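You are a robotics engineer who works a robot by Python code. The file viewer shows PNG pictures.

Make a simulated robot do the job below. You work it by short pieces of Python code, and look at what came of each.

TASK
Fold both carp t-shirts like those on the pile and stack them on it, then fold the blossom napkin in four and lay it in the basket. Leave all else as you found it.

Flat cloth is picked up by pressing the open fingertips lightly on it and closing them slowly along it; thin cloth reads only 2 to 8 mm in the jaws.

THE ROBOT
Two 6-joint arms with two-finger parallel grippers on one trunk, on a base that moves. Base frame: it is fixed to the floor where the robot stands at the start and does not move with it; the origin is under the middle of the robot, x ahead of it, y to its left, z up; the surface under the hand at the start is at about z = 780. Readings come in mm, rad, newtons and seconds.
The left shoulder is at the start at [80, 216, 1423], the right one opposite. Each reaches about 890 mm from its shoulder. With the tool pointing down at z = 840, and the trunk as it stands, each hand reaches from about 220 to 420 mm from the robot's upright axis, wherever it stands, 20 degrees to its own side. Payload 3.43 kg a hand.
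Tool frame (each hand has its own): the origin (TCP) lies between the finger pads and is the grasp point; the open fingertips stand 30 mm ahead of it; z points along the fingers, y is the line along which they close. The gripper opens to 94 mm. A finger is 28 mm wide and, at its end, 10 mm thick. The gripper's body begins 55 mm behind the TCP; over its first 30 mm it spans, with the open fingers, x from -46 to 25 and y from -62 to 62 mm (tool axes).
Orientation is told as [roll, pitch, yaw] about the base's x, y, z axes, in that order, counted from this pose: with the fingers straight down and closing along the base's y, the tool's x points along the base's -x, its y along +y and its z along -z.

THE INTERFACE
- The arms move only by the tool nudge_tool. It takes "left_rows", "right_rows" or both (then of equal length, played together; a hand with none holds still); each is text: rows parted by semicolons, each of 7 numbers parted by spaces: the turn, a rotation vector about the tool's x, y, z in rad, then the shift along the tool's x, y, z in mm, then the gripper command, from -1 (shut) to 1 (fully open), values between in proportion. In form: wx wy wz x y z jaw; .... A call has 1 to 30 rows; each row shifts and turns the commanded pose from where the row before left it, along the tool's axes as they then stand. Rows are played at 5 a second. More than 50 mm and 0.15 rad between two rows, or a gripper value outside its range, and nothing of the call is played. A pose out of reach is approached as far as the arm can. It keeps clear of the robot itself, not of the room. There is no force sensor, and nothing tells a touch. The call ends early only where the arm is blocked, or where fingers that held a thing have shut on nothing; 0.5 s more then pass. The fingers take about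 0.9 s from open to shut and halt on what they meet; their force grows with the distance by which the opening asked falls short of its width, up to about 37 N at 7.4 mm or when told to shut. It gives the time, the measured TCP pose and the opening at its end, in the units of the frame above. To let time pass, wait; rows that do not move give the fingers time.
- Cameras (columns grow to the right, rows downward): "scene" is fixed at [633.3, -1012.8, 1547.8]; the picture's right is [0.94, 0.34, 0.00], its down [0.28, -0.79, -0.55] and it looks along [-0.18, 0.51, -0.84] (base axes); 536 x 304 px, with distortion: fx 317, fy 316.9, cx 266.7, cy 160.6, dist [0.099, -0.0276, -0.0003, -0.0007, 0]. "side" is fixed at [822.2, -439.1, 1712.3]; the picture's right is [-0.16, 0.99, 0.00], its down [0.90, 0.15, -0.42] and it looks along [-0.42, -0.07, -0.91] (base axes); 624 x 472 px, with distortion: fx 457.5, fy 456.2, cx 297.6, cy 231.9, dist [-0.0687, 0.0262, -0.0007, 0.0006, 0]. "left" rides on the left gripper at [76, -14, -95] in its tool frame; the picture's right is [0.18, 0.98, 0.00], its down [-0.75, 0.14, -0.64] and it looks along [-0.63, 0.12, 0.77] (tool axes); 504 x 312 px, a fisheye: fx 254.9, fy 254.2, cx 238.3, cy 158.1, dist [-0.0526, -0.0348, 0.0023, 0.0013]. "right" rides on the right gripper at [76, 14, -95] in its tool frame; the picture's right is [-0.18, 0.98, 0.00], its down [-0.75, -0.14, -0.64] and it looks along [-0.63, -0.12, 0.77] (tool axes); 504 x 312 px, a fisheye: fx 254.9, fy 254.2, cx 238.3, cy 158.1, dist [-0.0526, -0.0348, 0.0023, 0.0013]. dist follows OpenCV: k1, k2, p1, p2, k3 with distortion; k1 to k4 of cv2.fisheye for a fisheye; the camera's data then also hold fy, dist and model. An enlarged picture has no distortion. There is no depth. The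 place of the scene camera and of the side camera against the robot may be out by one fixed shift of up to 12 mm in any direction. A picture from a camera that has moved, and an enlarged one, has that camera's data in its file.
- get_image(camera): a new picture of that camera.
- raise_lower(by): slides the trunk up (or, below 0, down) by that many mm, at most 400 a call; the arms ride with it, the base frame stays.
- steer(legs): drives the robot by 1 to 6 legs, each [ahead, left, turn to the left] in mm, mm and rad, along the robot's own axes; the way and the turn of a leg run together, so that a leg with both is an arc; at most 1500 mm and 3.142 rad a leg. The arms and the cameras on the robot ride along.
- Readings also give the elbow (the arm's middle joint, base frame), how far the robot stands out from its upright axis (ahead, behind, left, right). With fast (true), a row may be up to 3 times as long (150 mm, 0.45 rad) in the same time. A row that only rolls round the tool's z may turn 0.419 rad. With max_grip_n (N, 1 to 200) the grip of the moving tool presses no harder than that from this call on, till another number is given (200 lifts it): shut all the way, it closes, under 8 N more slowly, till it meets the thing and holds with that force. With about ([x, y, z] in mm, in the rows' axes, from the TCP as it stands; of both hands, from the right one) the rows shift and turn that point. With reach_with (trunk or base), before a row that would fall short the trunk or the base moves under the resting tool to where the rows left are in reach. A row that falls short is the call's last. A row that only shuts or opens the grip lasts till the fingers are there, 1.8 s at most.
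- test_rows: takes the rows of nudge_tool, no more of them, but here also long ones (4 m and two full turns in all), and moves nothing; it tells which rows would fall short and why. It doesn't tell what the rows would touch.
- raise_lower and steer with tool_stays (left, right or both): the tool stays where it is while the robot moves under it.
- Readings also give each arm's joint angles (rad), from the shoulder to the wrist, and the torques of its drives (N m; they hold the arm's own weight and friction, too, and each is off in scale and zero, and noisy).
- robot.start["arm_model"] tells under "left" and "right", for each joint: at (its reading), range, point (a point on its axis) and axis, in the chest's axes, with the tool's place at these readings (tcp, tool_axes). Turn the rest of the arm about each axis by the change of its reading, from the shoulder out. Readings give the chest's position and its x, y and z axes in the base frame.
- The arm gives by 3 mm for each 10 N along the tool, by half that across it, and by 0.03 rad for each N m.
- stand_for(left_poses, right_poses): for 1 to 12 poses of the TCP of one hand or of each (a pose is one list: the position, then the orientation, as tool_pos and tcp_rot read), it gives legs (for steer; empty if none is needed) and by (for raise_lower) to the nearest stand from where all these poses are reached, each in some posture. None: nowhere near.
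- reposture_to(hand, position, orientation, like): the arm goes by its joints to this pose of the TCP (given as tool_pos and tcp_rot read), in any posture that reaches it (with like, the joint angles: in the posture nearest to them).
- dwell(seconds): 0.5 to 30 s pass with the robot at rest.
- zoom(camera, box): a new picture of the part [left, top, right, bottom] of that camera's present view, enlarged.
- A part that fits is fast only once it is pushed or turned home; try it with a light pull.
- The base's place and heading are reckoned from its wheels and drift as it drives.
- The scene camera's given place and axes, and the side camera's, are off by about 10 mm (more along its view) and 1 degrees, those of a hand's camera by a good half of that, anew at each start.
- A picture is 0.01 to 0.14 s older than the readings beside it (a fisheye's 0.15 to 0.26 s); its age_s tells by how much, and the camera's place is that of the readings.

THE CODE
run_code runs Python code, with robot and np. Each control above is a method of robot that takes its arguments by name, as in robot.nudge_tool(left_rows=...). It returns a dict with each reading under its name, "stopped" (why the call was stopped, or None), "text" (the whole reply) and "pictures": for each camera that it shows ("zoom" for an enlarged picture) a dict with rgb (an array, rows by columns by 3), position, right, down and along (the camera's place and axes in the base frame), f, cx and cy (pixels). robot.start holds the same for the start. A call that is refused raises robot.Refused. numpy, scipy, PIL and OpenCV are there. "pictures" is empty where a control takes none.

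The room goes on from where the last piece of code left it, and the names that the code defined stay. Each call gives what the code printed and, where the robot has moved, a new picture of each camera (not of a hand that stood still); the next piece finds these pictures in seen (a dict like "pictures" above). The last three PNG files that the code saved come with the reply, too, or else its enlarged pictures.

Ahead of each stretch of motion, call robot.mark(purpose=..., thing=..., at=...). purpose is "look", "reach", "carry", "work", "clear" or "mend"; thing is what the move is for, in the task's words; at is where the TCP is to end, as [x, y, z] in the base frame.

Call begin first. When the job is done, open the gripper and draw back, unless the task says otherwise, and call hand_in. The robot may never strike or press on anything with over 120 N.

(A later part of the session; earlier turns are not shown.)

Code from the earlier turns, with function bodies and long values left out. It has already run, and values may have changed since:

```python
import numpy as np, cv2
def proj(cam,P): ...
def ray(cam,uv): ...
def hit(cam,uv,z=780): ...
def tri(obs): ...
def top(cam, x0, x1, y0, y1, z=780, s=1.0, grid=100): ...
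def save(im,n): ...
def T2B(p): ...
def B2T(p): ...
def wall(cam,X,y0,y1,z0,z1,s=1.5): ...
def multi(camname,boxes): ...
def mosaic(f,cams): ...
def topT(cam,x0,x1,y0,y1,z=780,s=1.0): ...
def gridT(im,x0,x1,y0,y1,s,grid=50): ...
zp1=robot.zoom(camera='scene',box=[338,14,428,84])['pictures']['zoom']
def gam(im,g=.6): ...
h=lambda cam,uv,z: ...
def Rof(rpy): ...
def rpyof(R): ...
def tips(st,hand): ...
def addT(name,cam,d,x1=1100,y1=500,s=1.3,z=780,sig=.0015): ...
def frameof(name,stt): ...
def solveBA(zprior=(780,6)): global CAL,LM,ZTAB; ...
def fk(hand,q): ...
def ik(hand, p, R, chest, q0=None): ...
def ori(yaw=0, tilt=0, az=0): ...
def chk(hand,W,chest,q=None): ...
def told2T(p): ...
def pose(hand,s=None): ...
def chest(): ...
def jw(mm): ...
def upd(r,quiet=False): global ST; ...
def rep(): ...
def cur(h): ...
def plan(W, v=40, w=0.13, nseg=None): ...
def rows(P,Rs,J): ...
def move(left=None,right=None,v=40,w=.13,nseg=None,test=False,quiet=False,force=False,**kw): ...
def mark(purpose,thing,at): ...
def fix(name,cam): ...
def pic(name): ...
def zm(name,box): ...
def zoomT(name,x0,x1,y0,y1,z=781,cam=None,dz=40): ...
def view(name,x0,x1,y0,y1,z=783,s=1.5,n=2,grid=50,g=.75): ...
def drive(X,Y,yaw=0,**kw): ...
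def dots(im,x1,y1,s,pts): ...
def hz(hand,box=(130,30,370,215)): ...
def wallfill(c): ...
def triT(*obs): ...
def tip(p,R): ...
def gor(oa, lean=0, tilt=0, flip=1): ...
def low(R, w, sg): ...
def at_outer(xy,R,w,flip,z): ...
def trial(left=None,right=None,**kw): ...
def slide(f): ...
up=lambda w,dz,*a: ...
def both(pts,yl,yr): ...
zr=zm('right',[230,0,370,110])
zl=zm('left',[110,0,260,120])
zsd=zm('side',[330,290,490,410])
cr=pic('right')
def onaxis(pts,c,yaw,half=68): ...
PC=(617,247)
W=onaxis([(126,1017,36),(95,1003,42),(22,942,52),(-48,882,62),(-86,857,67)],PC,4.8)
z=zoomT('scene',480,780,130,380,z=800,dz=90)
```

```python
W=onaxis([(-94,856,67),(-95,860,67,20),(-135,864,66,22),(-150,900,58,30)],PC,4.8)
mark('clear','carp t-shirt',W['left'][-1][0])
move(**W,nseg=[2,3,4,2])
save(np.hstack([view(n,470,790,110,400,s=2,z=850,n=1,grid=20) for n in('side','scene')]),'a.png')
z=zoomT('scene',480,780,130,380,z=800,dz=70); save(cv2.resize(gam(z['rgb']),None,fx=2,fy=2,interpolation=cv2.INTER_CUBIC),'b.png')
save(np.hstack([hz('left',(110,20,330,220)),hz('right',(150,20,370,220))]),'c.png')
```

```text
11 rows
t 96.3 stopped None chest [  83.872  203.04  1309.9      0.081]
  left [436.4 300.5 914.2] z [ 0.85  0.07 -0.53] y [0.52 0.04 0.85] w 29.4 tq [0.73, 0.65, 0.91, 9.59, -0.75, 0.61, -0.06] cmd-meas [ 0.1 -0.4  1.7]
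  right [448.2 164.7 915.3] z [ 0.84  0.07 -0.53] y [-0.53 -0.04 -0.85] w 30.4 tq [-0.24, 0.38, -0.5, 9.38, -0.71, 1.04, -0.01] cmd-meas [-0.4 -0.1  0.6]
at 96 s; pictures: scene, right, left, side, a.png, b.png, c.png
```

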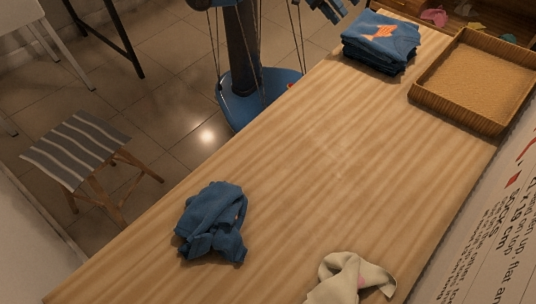

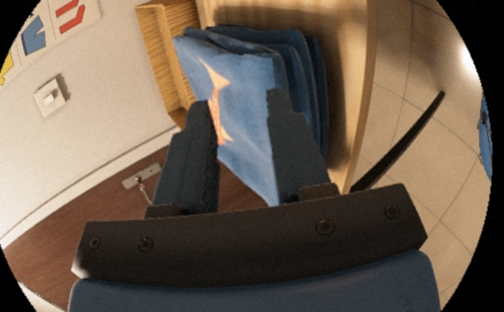

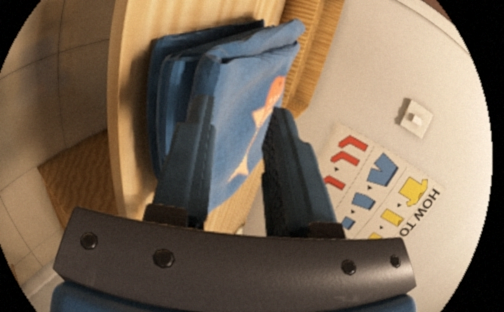

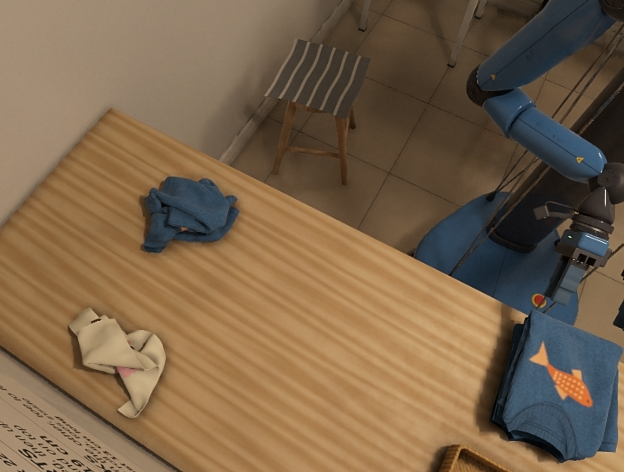

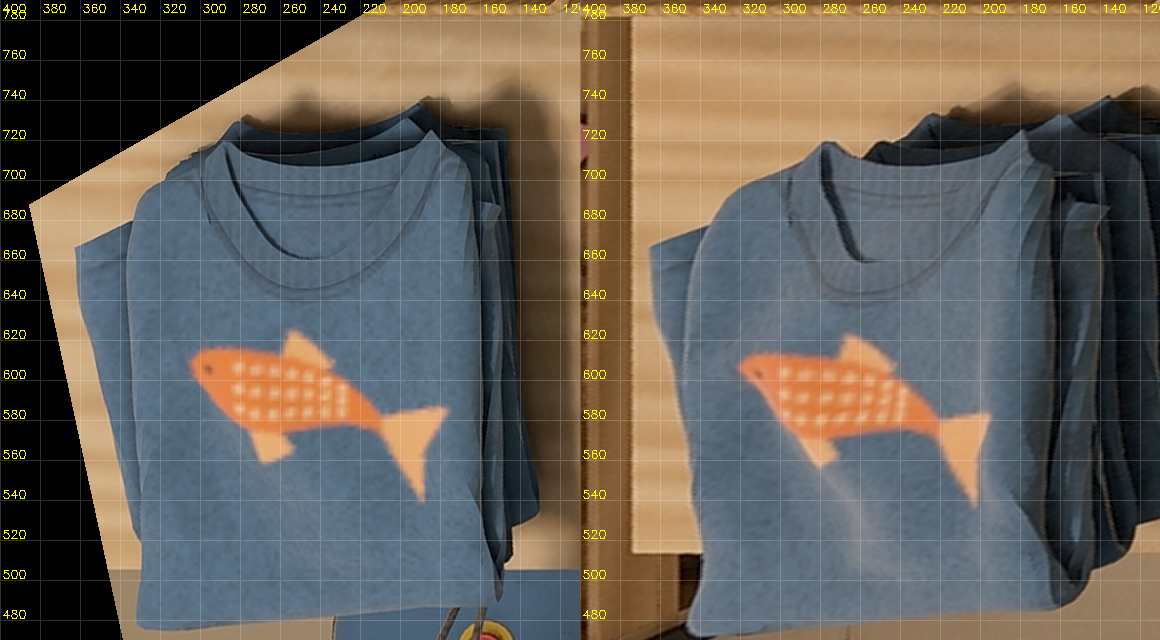

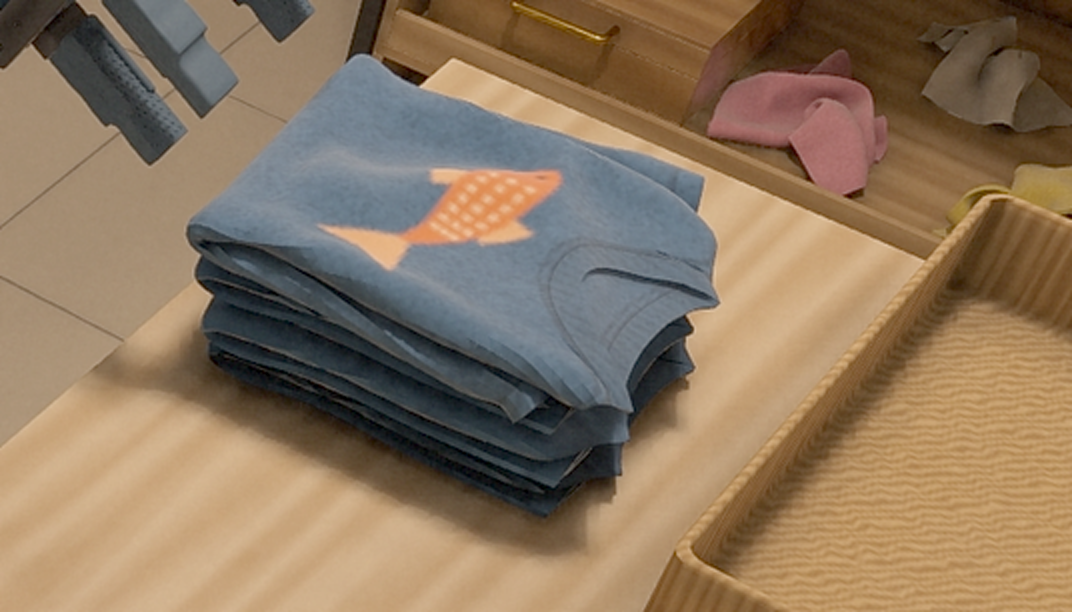

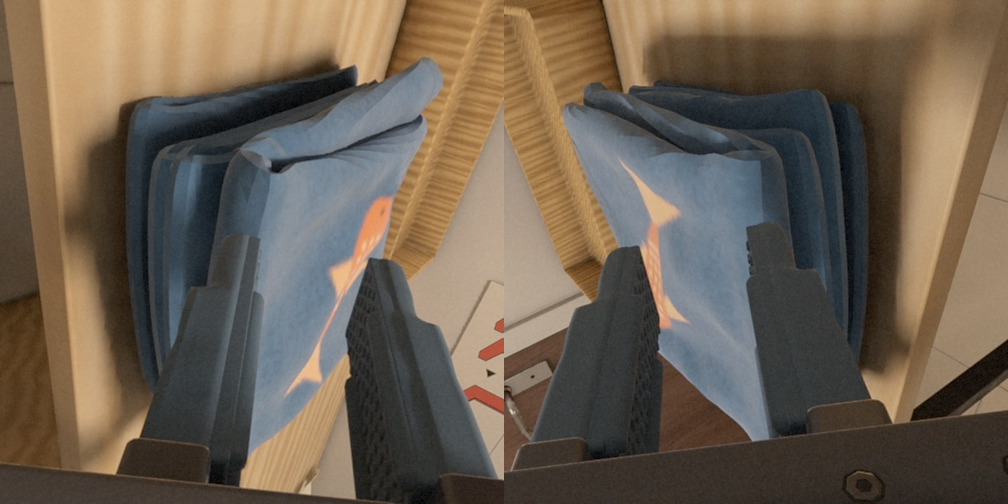

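```python
a0=gridT(gam(topT(fix('scene',zp1),470,790,60,420,838,2),.75),470,790,60,420,2,20)
a1=view('scene',470,790,60,420,s=2,z=838,n=1,grid=20)
save(np.hstack([a0,a1]),'a.png')
zs_=zoomT('side',460,760,130,380,z=830,dz=50); zc_=zoomT('scene',460,760,130,380,z=830,dz=50)
save(gam(zs_['rgb']),'b.png')
def pT(p,z): return T2B([p[0],p[1],z])
def tri2(a,b,z):
    # a,b: (X,Y) read on the plane z in the side and scene top views
    c1=pic('side');c2=pic('scene'); return triT((c1,proj(c1,pT(a,z))),(c2,proj(c2,pT(b,z))))
rd=lambda u,v,x1=790,y1=400,s=2:(x1-v/s,y1-u/s)
for n,a,b in (('hemL',(75,247),(649-580,247)),('hemR',(500,206),(1106-580,206)),('neckL',(226,141),(828-580,142)),('neckR',(431,130),(1026-580,131)),('foldL',(138,627),(688-580,634)),('tail',(423,502),(975-580,506)),('nose',(191,362),(738-580,367))):
    print(n,tri2(rd(*a),rd(*b),850))
```

```text
hemL (array([667.5, 360.7, 853.1]), [0.1, 0.1])
hemR (array([682.5, 154.7, 835.7]), [0.7, 0.7])
neckL (array([716. , 292.6, 838.4]), [0.7, 0.7])
neckR (array([722.5, 187.5, 841.9]), [0.6, 0.6])
foldL (array([483.4, 323.1, 864.7]), [0.6, 0.6])
tail (array([545.3, 183.1, 864.6]), [0.0, 0.0])
nose (array([614.6, 296.2, 866.5]), [0.3, 0.3])
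at 96 s; pictures: a.png, b.png
```

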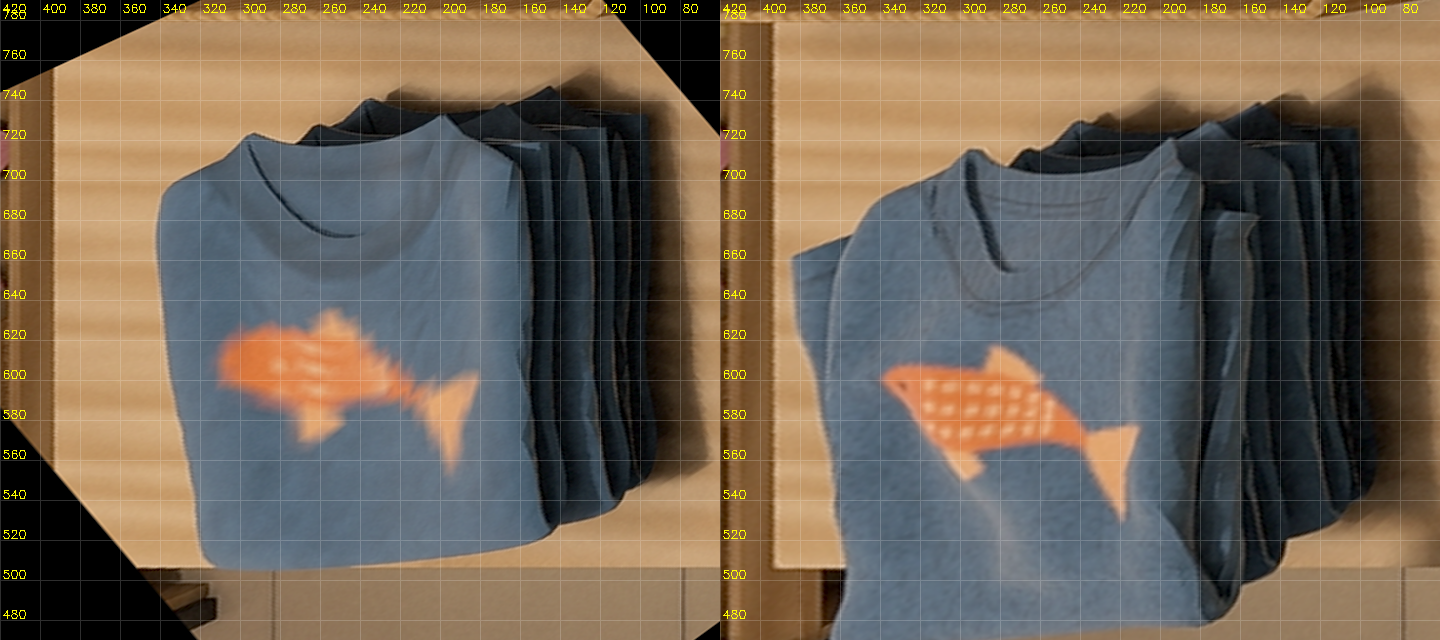

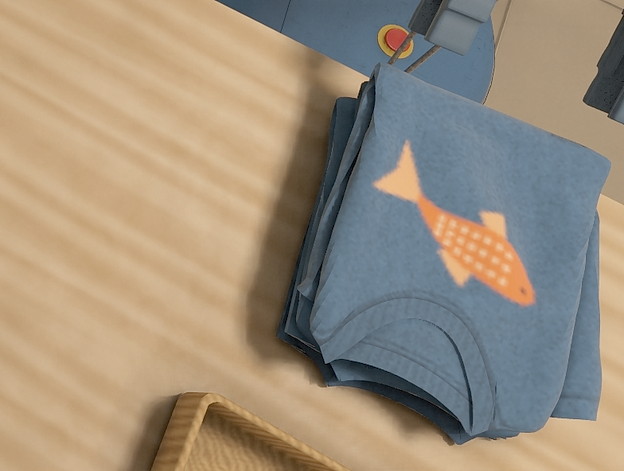

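```python
TL=gor(95,30,0,1); TR=gor(-85,30,0,-1)
def pad(p,R,flip,w=94): return (np.array(p,float)-R@np.array([0,flip*w/2,30]),R)
mark('mend','carp t-shirt',pad((648,368,836),TL,1)[0])
move(left=[((520,335,940),ori(-50,25,0),70),pad((648,372,872),TL,1)+(94,),pad((648,370,836),TL,1)],
     right=[((525,140,940),ori(55,25,0),70),pad((664,140,868),TR,-1)+(94,),pad((664,142,828),TR,-1)],v=[35,35,16],w=.145,test=True)
```

```text
TEST 19 rows: every row is in reach
at 96 s; pictures: scene, side
```

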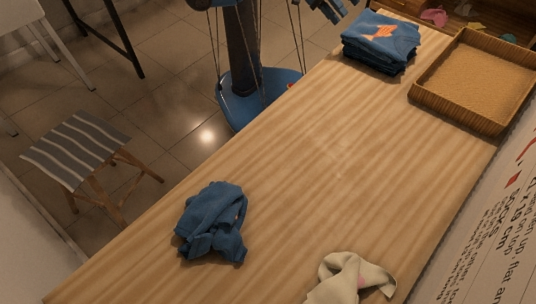

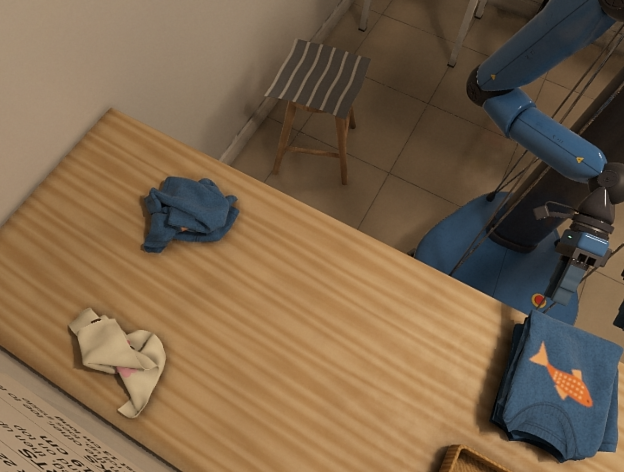

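```python
move(left=[((520,335,940),ori(-50,25,0),70),pad((648,372,872),TL,1)+(94,),pad((648,370,836),TL,1)],
     right=[((525,140,940),ori(55,25,0),70),pad((664,140,868),TR,-1)+(94,),pad((664,142,828),TR,-1)],v=[35,35,16],w=.145)
save(np.hstack([hz('left',(170,20,430,230)),hz('right',(60,20,320,230))]),'a.png')
```

```text
19 rows
t 100.6 stopped None chest [  84.282  203.084 1309.9      0.081]
  left [650.3 344.7 884.3] z [ 0.04 -0.5  -0.87] y [-0.07  0.86 -0.5 ] w 91.5 tq [0.79, 12.31, 1.06, 9.02, 0.47, 0.14, 0.01] cmd-meas [-0.  -0.3  1.2]
  right [662.7 167.  877.4] z [-0.04  0.5  -0.87] y [-0.08  0.86  0.5 ] w 91.5 tq [-0.19, 12.8, -0.46, 9.0, 0.27, 0.12, 0.02] cmd-meas [-1.   0.6  0.1]
at 101 s; pictures: scene, right, left, side, a.png
```

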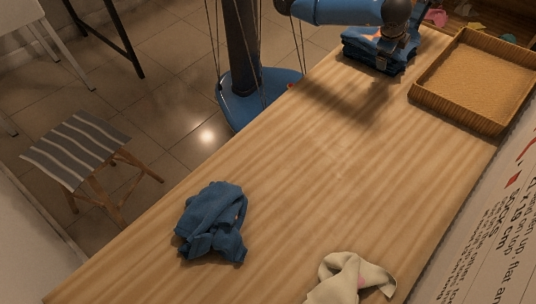

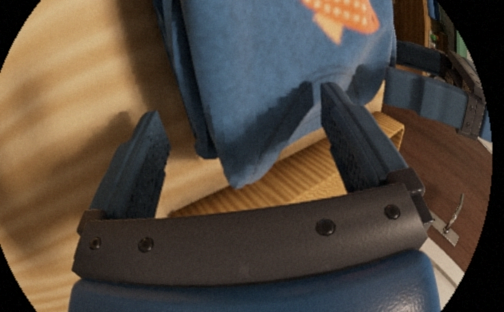

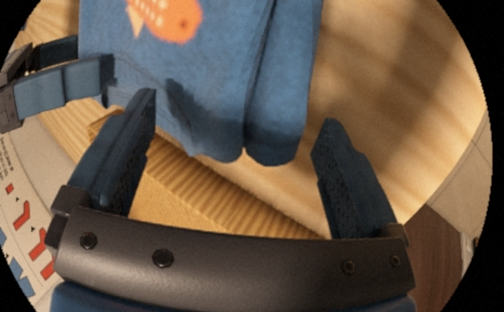

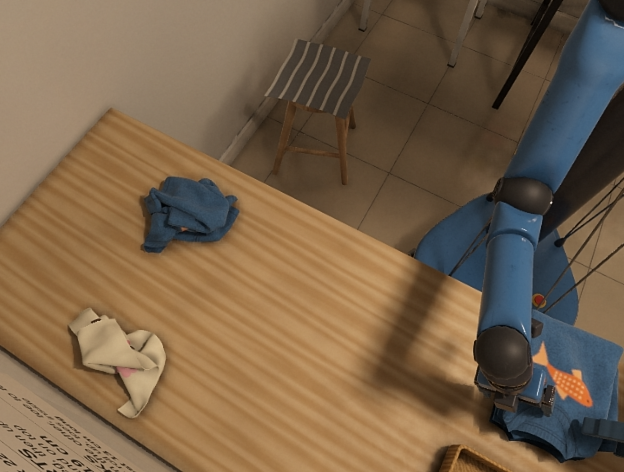

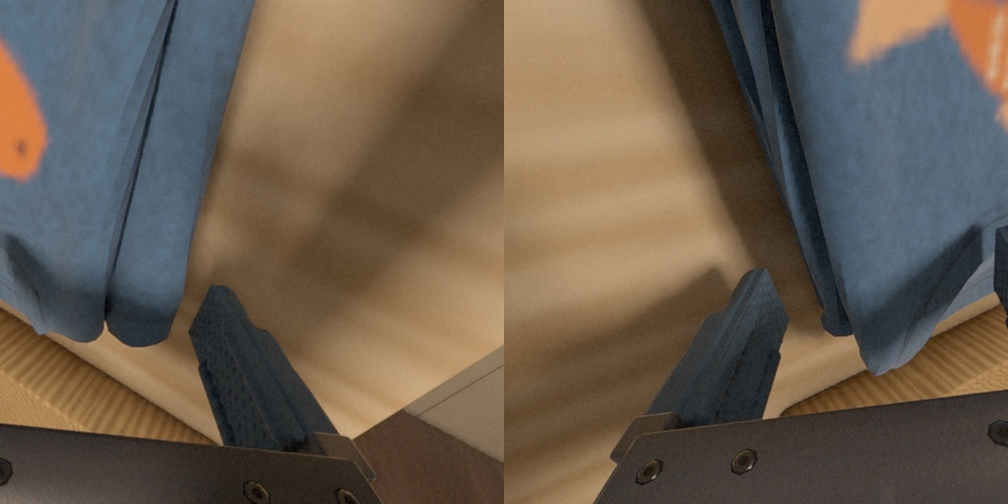

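```python
def padw(p,R,flip,w): return pad(p,R,flip,w)+(w,)
move(left=[padw((649,352,840),TL,1,80),padw((650,338,848),TL,1,64),padw((651,330,860),TL,1,54)],
     right=[padw((664,151,829),TR,-1,86),padw((663,159,833),TR,-1,78),padw((663,165,841),TR,-1,72)],nseg=[3,3,3])
save(np.hstack([hz('left',(140,10,400,220)),hz('right',(90,10,350,220))]),'a.png')
```

```text
9 rows
t 102.9 stopped None chest [  84.223  202.956 1309.9      0.081]
  left [652.4 321.8 898.3] z [ 0.05 -0.49 -0.87] y [-0.07  0.86 -0.5 ] w 53.9 tq [0.93, 12.42, 1.18, 8.55, 0.57, 0.22, -0.06] cmd-meas [-0.7 -0.1  1.2]
  right [662.9 180.9 884.6] z [-0.05  0.5  -0.87] y [-0.07  0.86  0.5 ] w 71.6 tq [-0.52, 13.43, -0.62, 8.49, 0.42, 0.3, -0.01] cmd-meas [-1.3  0.2  0.4]
at 103 s; pictures: scene, right, left, side, a.png
```

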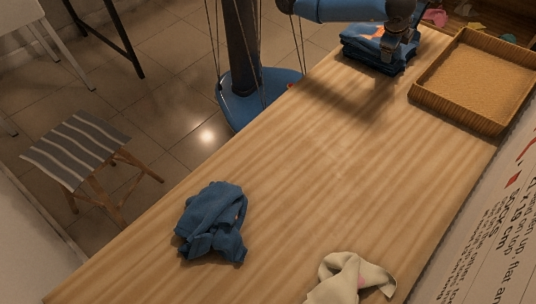

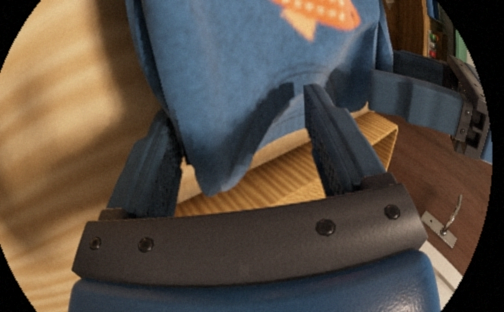

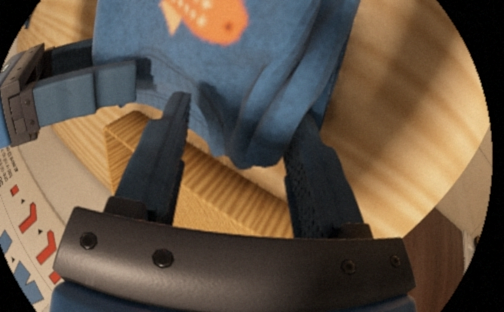

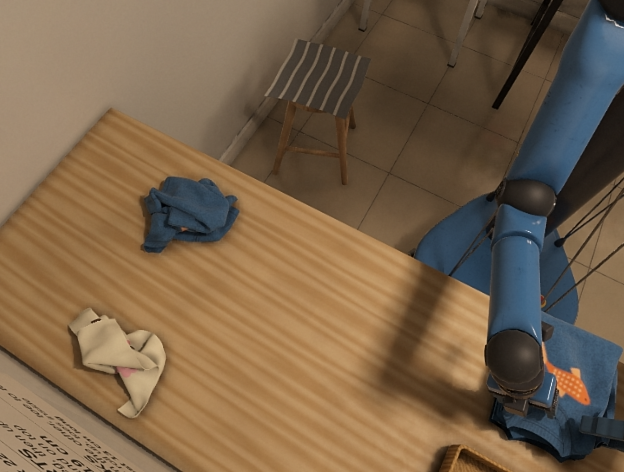

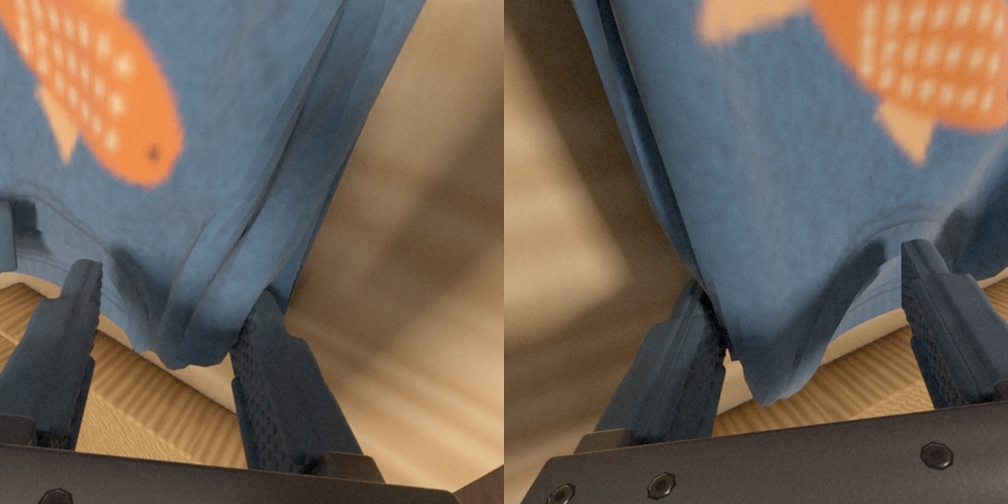

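```python
mark('clear','carp t-shirt',(560,360,960))
move(left=[padw((649,356,870),TL,1,60),((560,370,960),ori(-10,30,-20),70)],
     right=[padw((664,146,856),TR,-1,72),((540,90,960),ori(10,30,20),70)],v=[12,35])
save(np.hstack([view(n,470,790,110,400,s=2,z=850,n=1,grid=20) for n in('side','scene')]),'a.png')
z=zoomT('scene',480,780,130,380,z=800,dz=70); save(cv2.resize(gam(z['rgb']),None,fx=2,fy=2,interpolation=cv2.INTER_CUBIC),'b.png')
save(np.hstack([gam(zoomT('left',480,740,150,380,z=820,dz=50)['rgb']),gam(zoomT('right',480,740,150,380,z=820,dz=50)['rgb'])]),'c.png')
```

```text
9 rows
t 105.8 stopped None chest [  84.317  202.99  1309.9      0.081]
  left [559.8 370.  959.3] z [ 0.47 -0.17 -0.87] y [ 0.19  0.98 -0.09] w 68.8 tq [0.75, 7.51, 1.09, 8.28, 0.11, 0.58, -0.02] cmd-meas [ 0.2 -0.   0.7]
  right [539.5  89.3 959.1] z [ 0.47  0.17 -0.86] y [-0.19  0.98  0.09] w 71.6 tq [-0.4, 5.37, -0.52, 7.94, -0.04, 0.9, -0.01] cmd-meas [0.5 0.7 0.9]
at 106 s; pictures: scene, right, left, side, a.png, b.png, c.png
```

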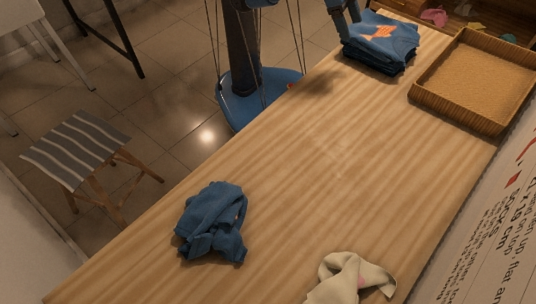

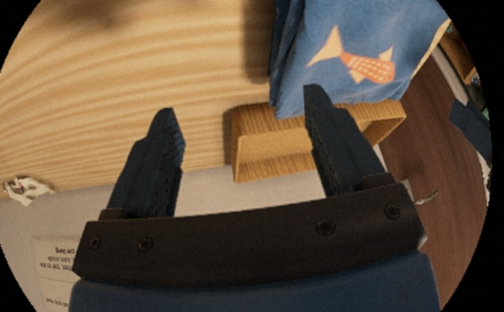

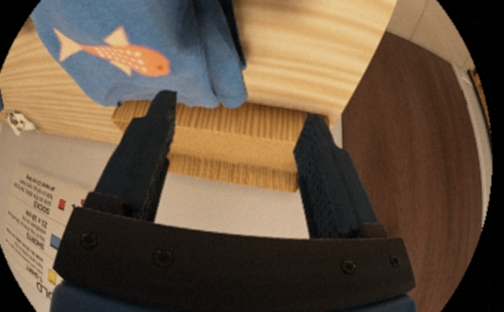

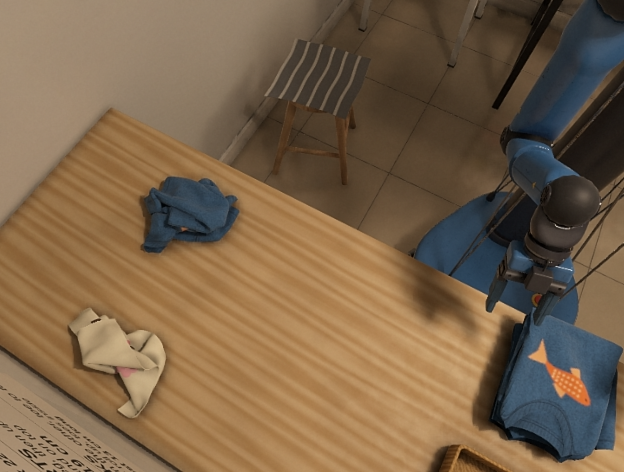

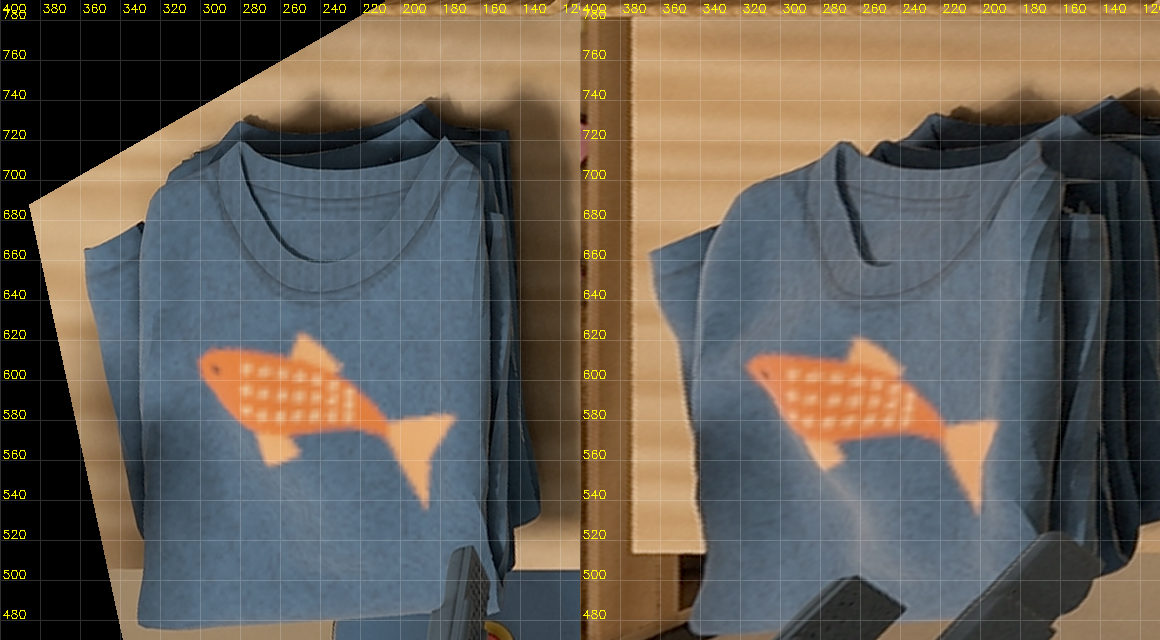

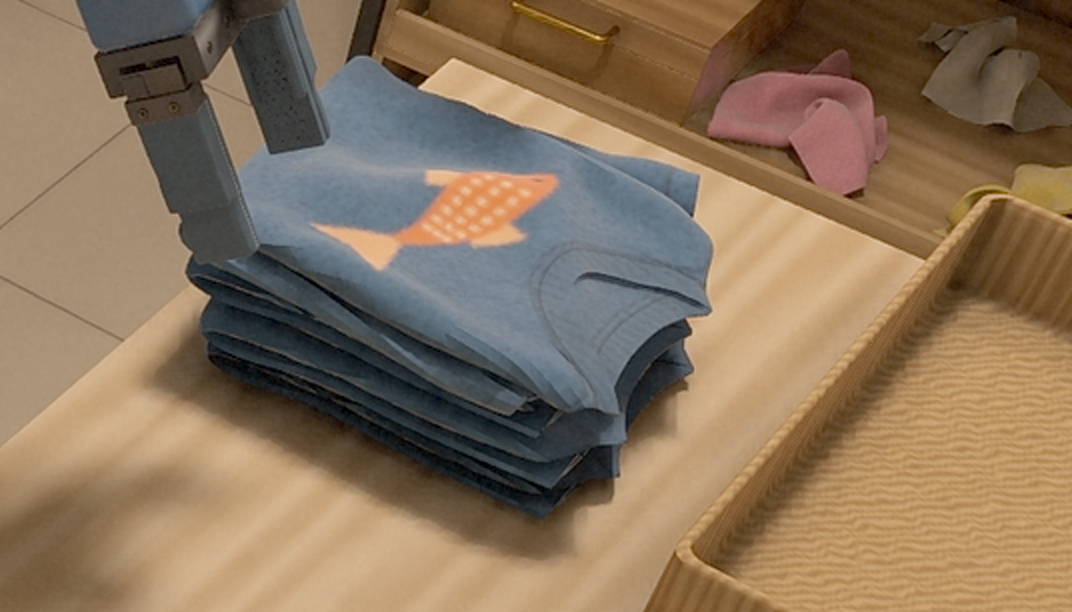

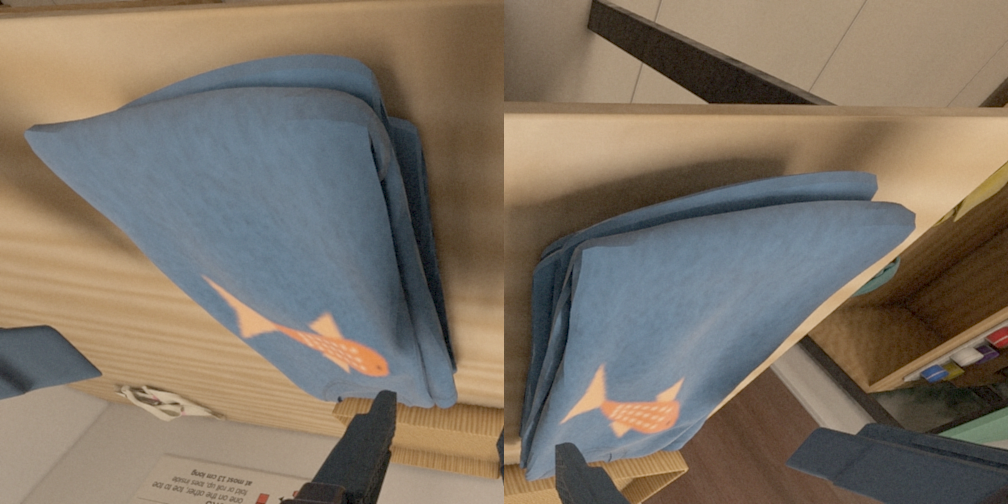

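```python
cs=[pic('left')]+[zm('left',b) for b in ([0,170,100,312],[20,250,90,312],[0,230,60,300])]
cs2=[pic('right')]+[zm('right',b) for b in ([20,225,110,312],[30,270,90,312])]
f=lambda c: wall(c,1082,-650,150,930,1420,1.6)
save(gam(mosaic(f,cs),.8),'a.png'); save(gam(mosaic(f,cs2),.8),'b.png')
```

```text
at 106 s; pictures: a.png, b.png
```

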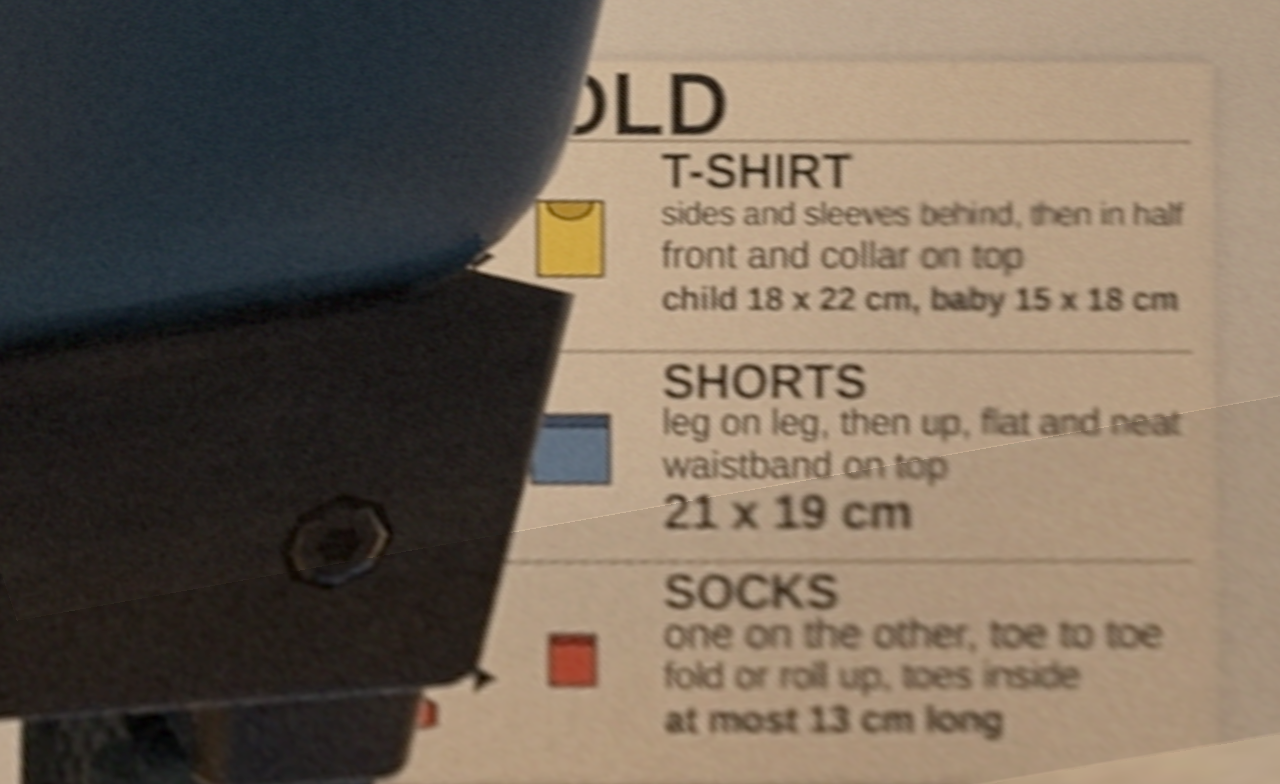

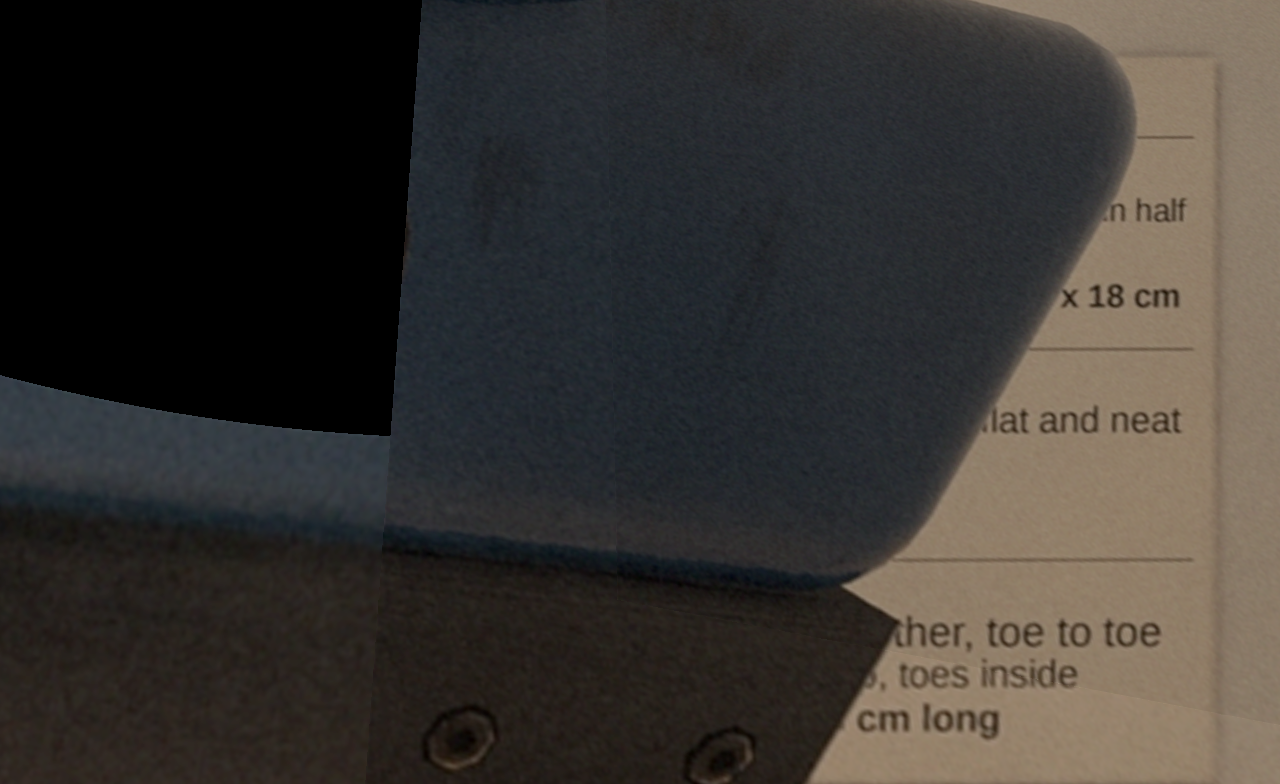

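```python
RS=gor(35,3,0,-1)
pS=at_outer((707,309),RS,36,-1,838); print(pS)
mark('mend','carp t-shirt',pS)
move(right=[((630,220,935),ori(80,14,30),45),(pS+[0,0,30],RS,36),(pS+[0,0,9],RS)],
     left=[((600,420,940),ori(-50,28,-50),30),((635,430,915),ori(-80,32,-80),0),((640,425,905),ori(-85,35,-85))],v=[38,35,12],w=.145)
save(np.hstack([hz('right',(130,20,350,210)),hz('left',(100,20,380,230))]),'a.png')
save(view('right',640,770,240,370,s=4,n=1,grid=20,z=842),'b.png')
```

```text
[693.562 299.59  869.32 ]
17 rows
t 110.3 stopped None chest [  83.966  203.074 1309.9      0.081]
  left [639.8 425.3 903.9] z [ 0.05 -0.57 -0.82] y [1.   0.09 0.  ] w 0.0 tq [0.69, 12.51, 0.75, 8.42, 0.57, 0.21, 0.02] cmd-meas [ 0.2 -0.3  1.1]
  right [694.3 299.2 878.5] z [-0.04 -0.03 -1.  ] y [-0.82 -0.57  0.05] w 37.5 tq [0.12, 17.49, -0.49, 8.68, -0.15, 0.24, -0.07] cmd-meas [-0.7  0.4 -0.2]
at 110 s; pictures: scene, right, left, side, a.png, b.png
```

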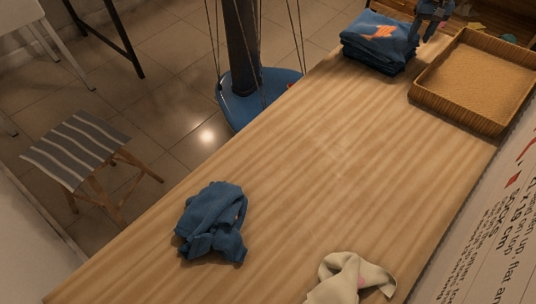

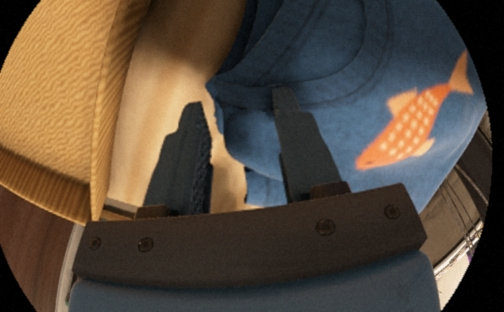

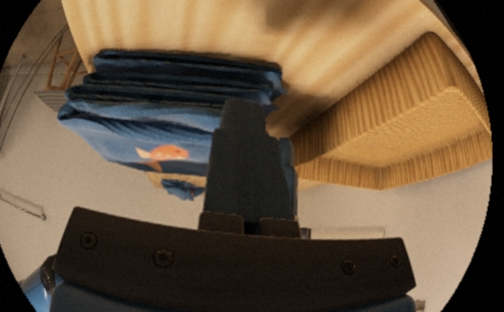

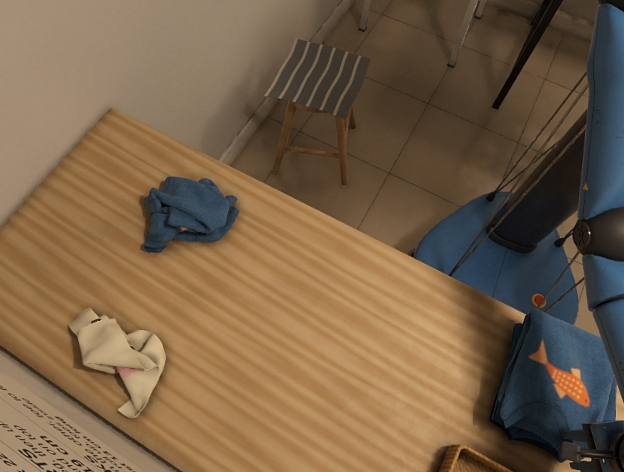

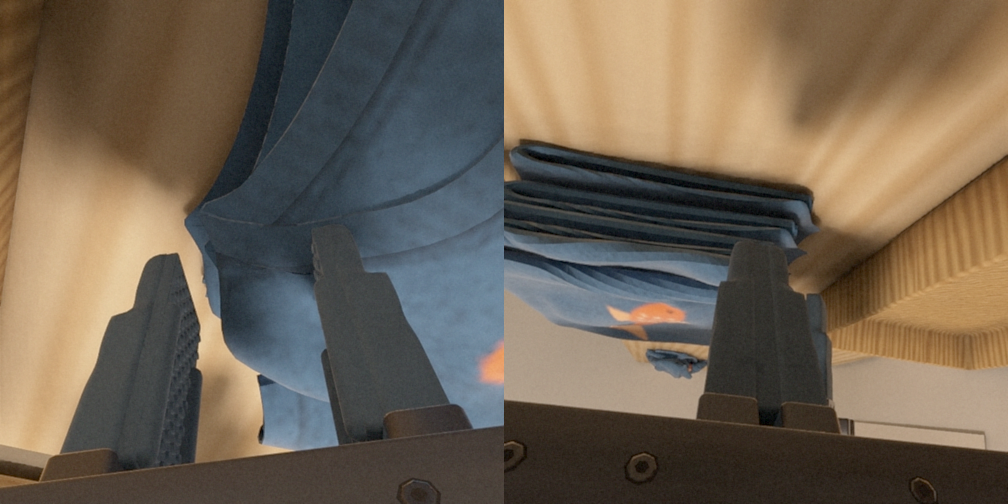

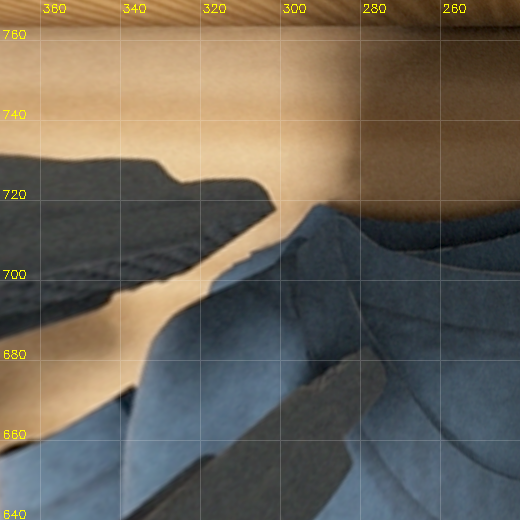

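```python
pS=pS+[-1,1,-1.5]
move(right=[(pS,RS)],v=4)
save(np.hstack([hz('right',(150,40,330,190)),hz('left',(200,50,330,160))]),'a.png')
```

```text
3 rows
t 111.8 stopped None chest [  81.877  202.093 1310.       0.081]
  left [638.5 424.5 904.8] z [ 0.05 -0.57 -0.82] y [1.   0.09 0.  ] w 0.0 tq [0.8, 12.62, 0.97, 9.13, 0.57, 0.1, 0.02] cmd-meas [1.5 0.5 0.2]
  right [692.9 299.6 876. ] z [-0.05 -0.03 -1.  ] y [-0.82 -0.58  0.06] w 35.3 tq [-1.9, 11.53, -0.53, 3.45, 0.27, 1.57, 0.03] cmd-meas [-0.3  1.  -8.2]
at 112 s; pictures: scene, side, a.png
```

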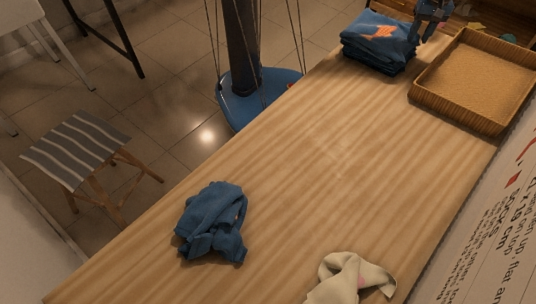

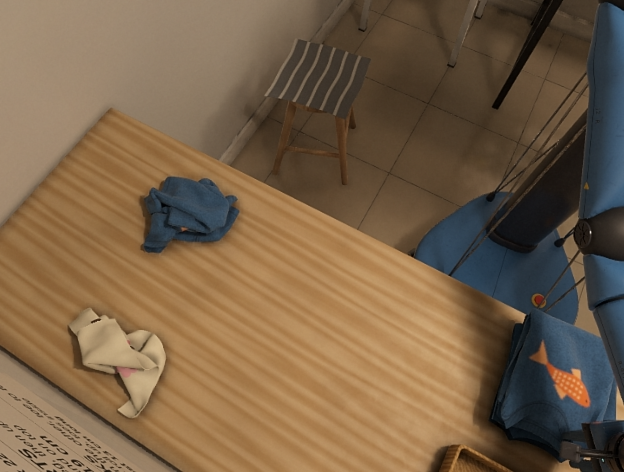

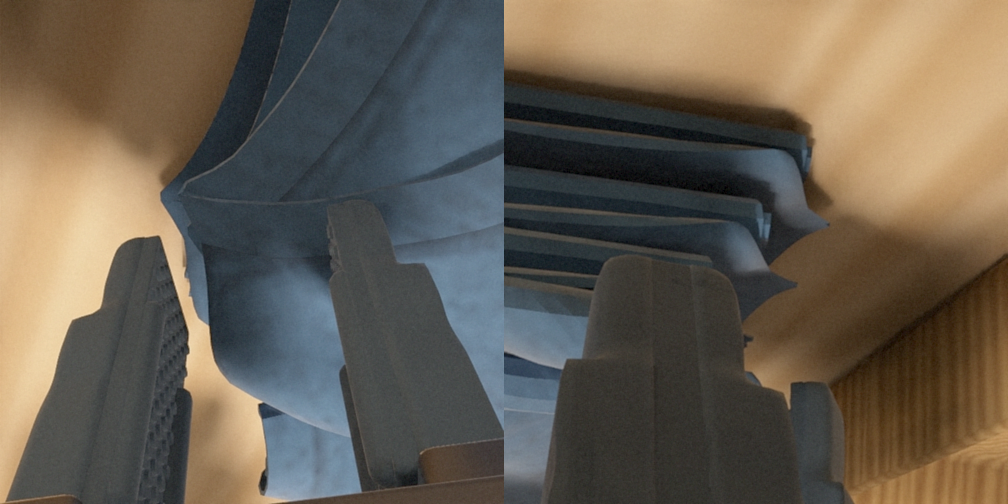

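```python
p0,Rm=pose('right'); ftip=p0+Rm@np.array([0,18,30]); print(ftip)
RS=gor(35,6,0,-1); o=-RS[:,1]
pS=ftip+[0,0,-1.2]-RS@np.array([0,18,30])
move(right=[(pS,RS)],v=8,quiet=False)
move(right=[(pS-14.5*o-[0,0,.5],None,7),(None,None,0)],nseg=[5,1])
save(hz('right',(150,40,330,190)),'a.png')
```

```text
[676.779 288.334 847.055]
1 rows
t 112.5 stopped None chest [  83.922  203.484 1309.7      0.082]
  left [639.8 425.7 904.1] z [ 0.05 -0.57 -0.82] y [1.   0.09 0.  ] w 0.0 tq [0.72, 12.71, 1.15, 8.53, 0.61, 0.09, 0.01] cmd-meas [ 0.2 -0.7  0.9]
  right [694.3 300.1 875.5] z [-0.09 -0.06 -0.99] y [-0.81 -0.57  0.11] w 35.0 tq [-0.67, 16.23, -0.68, 7.53, -0.14, 0.53, 0.04] cmd-meas [-0.3  0.3 -1.7]
6 rows
t 114.2 stopped None chest [  83.813  202.912 1309.9      0.081]
  left [639.7 425.1 904.2] z [ 0.05 -0.57 -0.82] y [1.   0.09 0.  ] w 0.0 tq [0.74, 12.45, 0.86, 8.76, 0.57, 0.15, 0.0] cmd-meas [ 0.3 -0.1  0.8]
  right [683.1 291.3 876.5] z [-0.08 -0.05 -1.  ] y [-0.81 -0.57  0.1 ] w 2.5 tq [-0.59, 15.55, -0.61, 6.98, -0.02, 0.31, -0.04] cmd-meas [-0.9  0.9 -1.7]
at 114 s; pictures: scene, right, side, a.png
```

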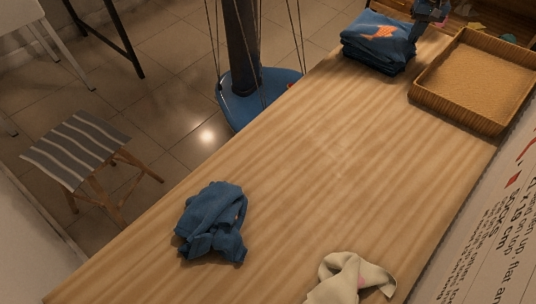

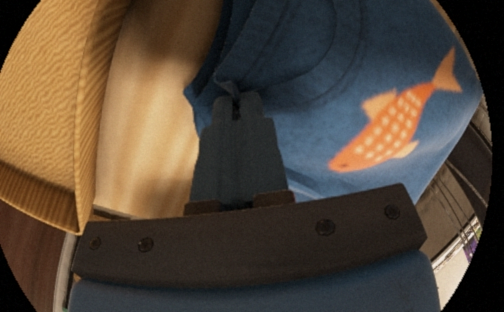

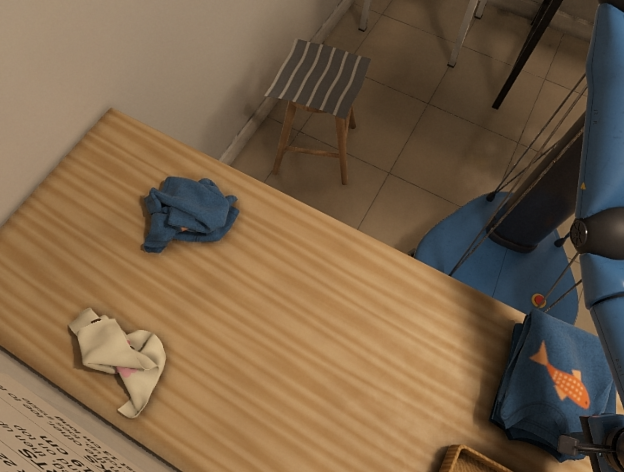

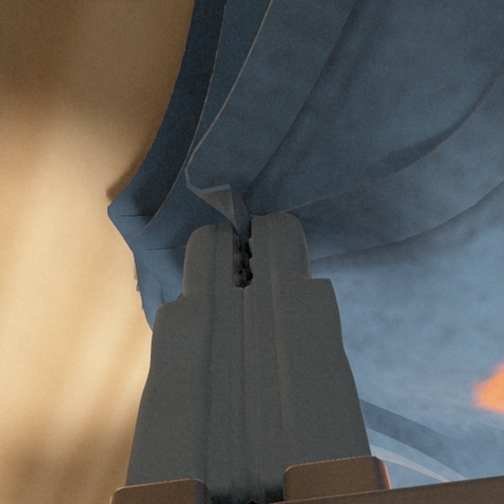

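```python
pHold,RHold=cur('right')
Rl=ori(125,22,60)
move(right=[tip((675,283,875),ori(125,5,40)),tip((655,245,925),Rl)],v=16)
save(np.hstack([hz('right',(130,20,400,220)),hz('left',(90,60,330,220))]),'a.png')
z=zoomT('scene',480,780,130,380,z=800,dz=120); save(cv2.resize(gam(z['rgb']),None,fx=2,fy=2,interpolation=cv2.INTER_CUBIC),'b.png')
```

```text
8 rows
t 116.4 stopped None chest [  83.941  202.852 1309.9      0.081]
  left [639.8 425.1 904.1] z [ 0.05 -0.57 -0.82] y [1.   0.09 0.  ] w 0.0 tq [0.57, 11.95, 1.11, 8.77, 0.54, 0.15, -0.02] cmd-meas [ 0.2 -0.1  0.9]
  right [649.1 234.2 952.2] z [ 0.18  0.32 -0.93] y [-0.79 -0.52 -0.34] w 2.5 tq [0.02, 13.26, -0.84, 8.3, 0.14, 0.82, -0.1] cmd-meas [0.3 1.  0.6]
at 116 s; pictures: scene, right, side, a.png, b.png
```

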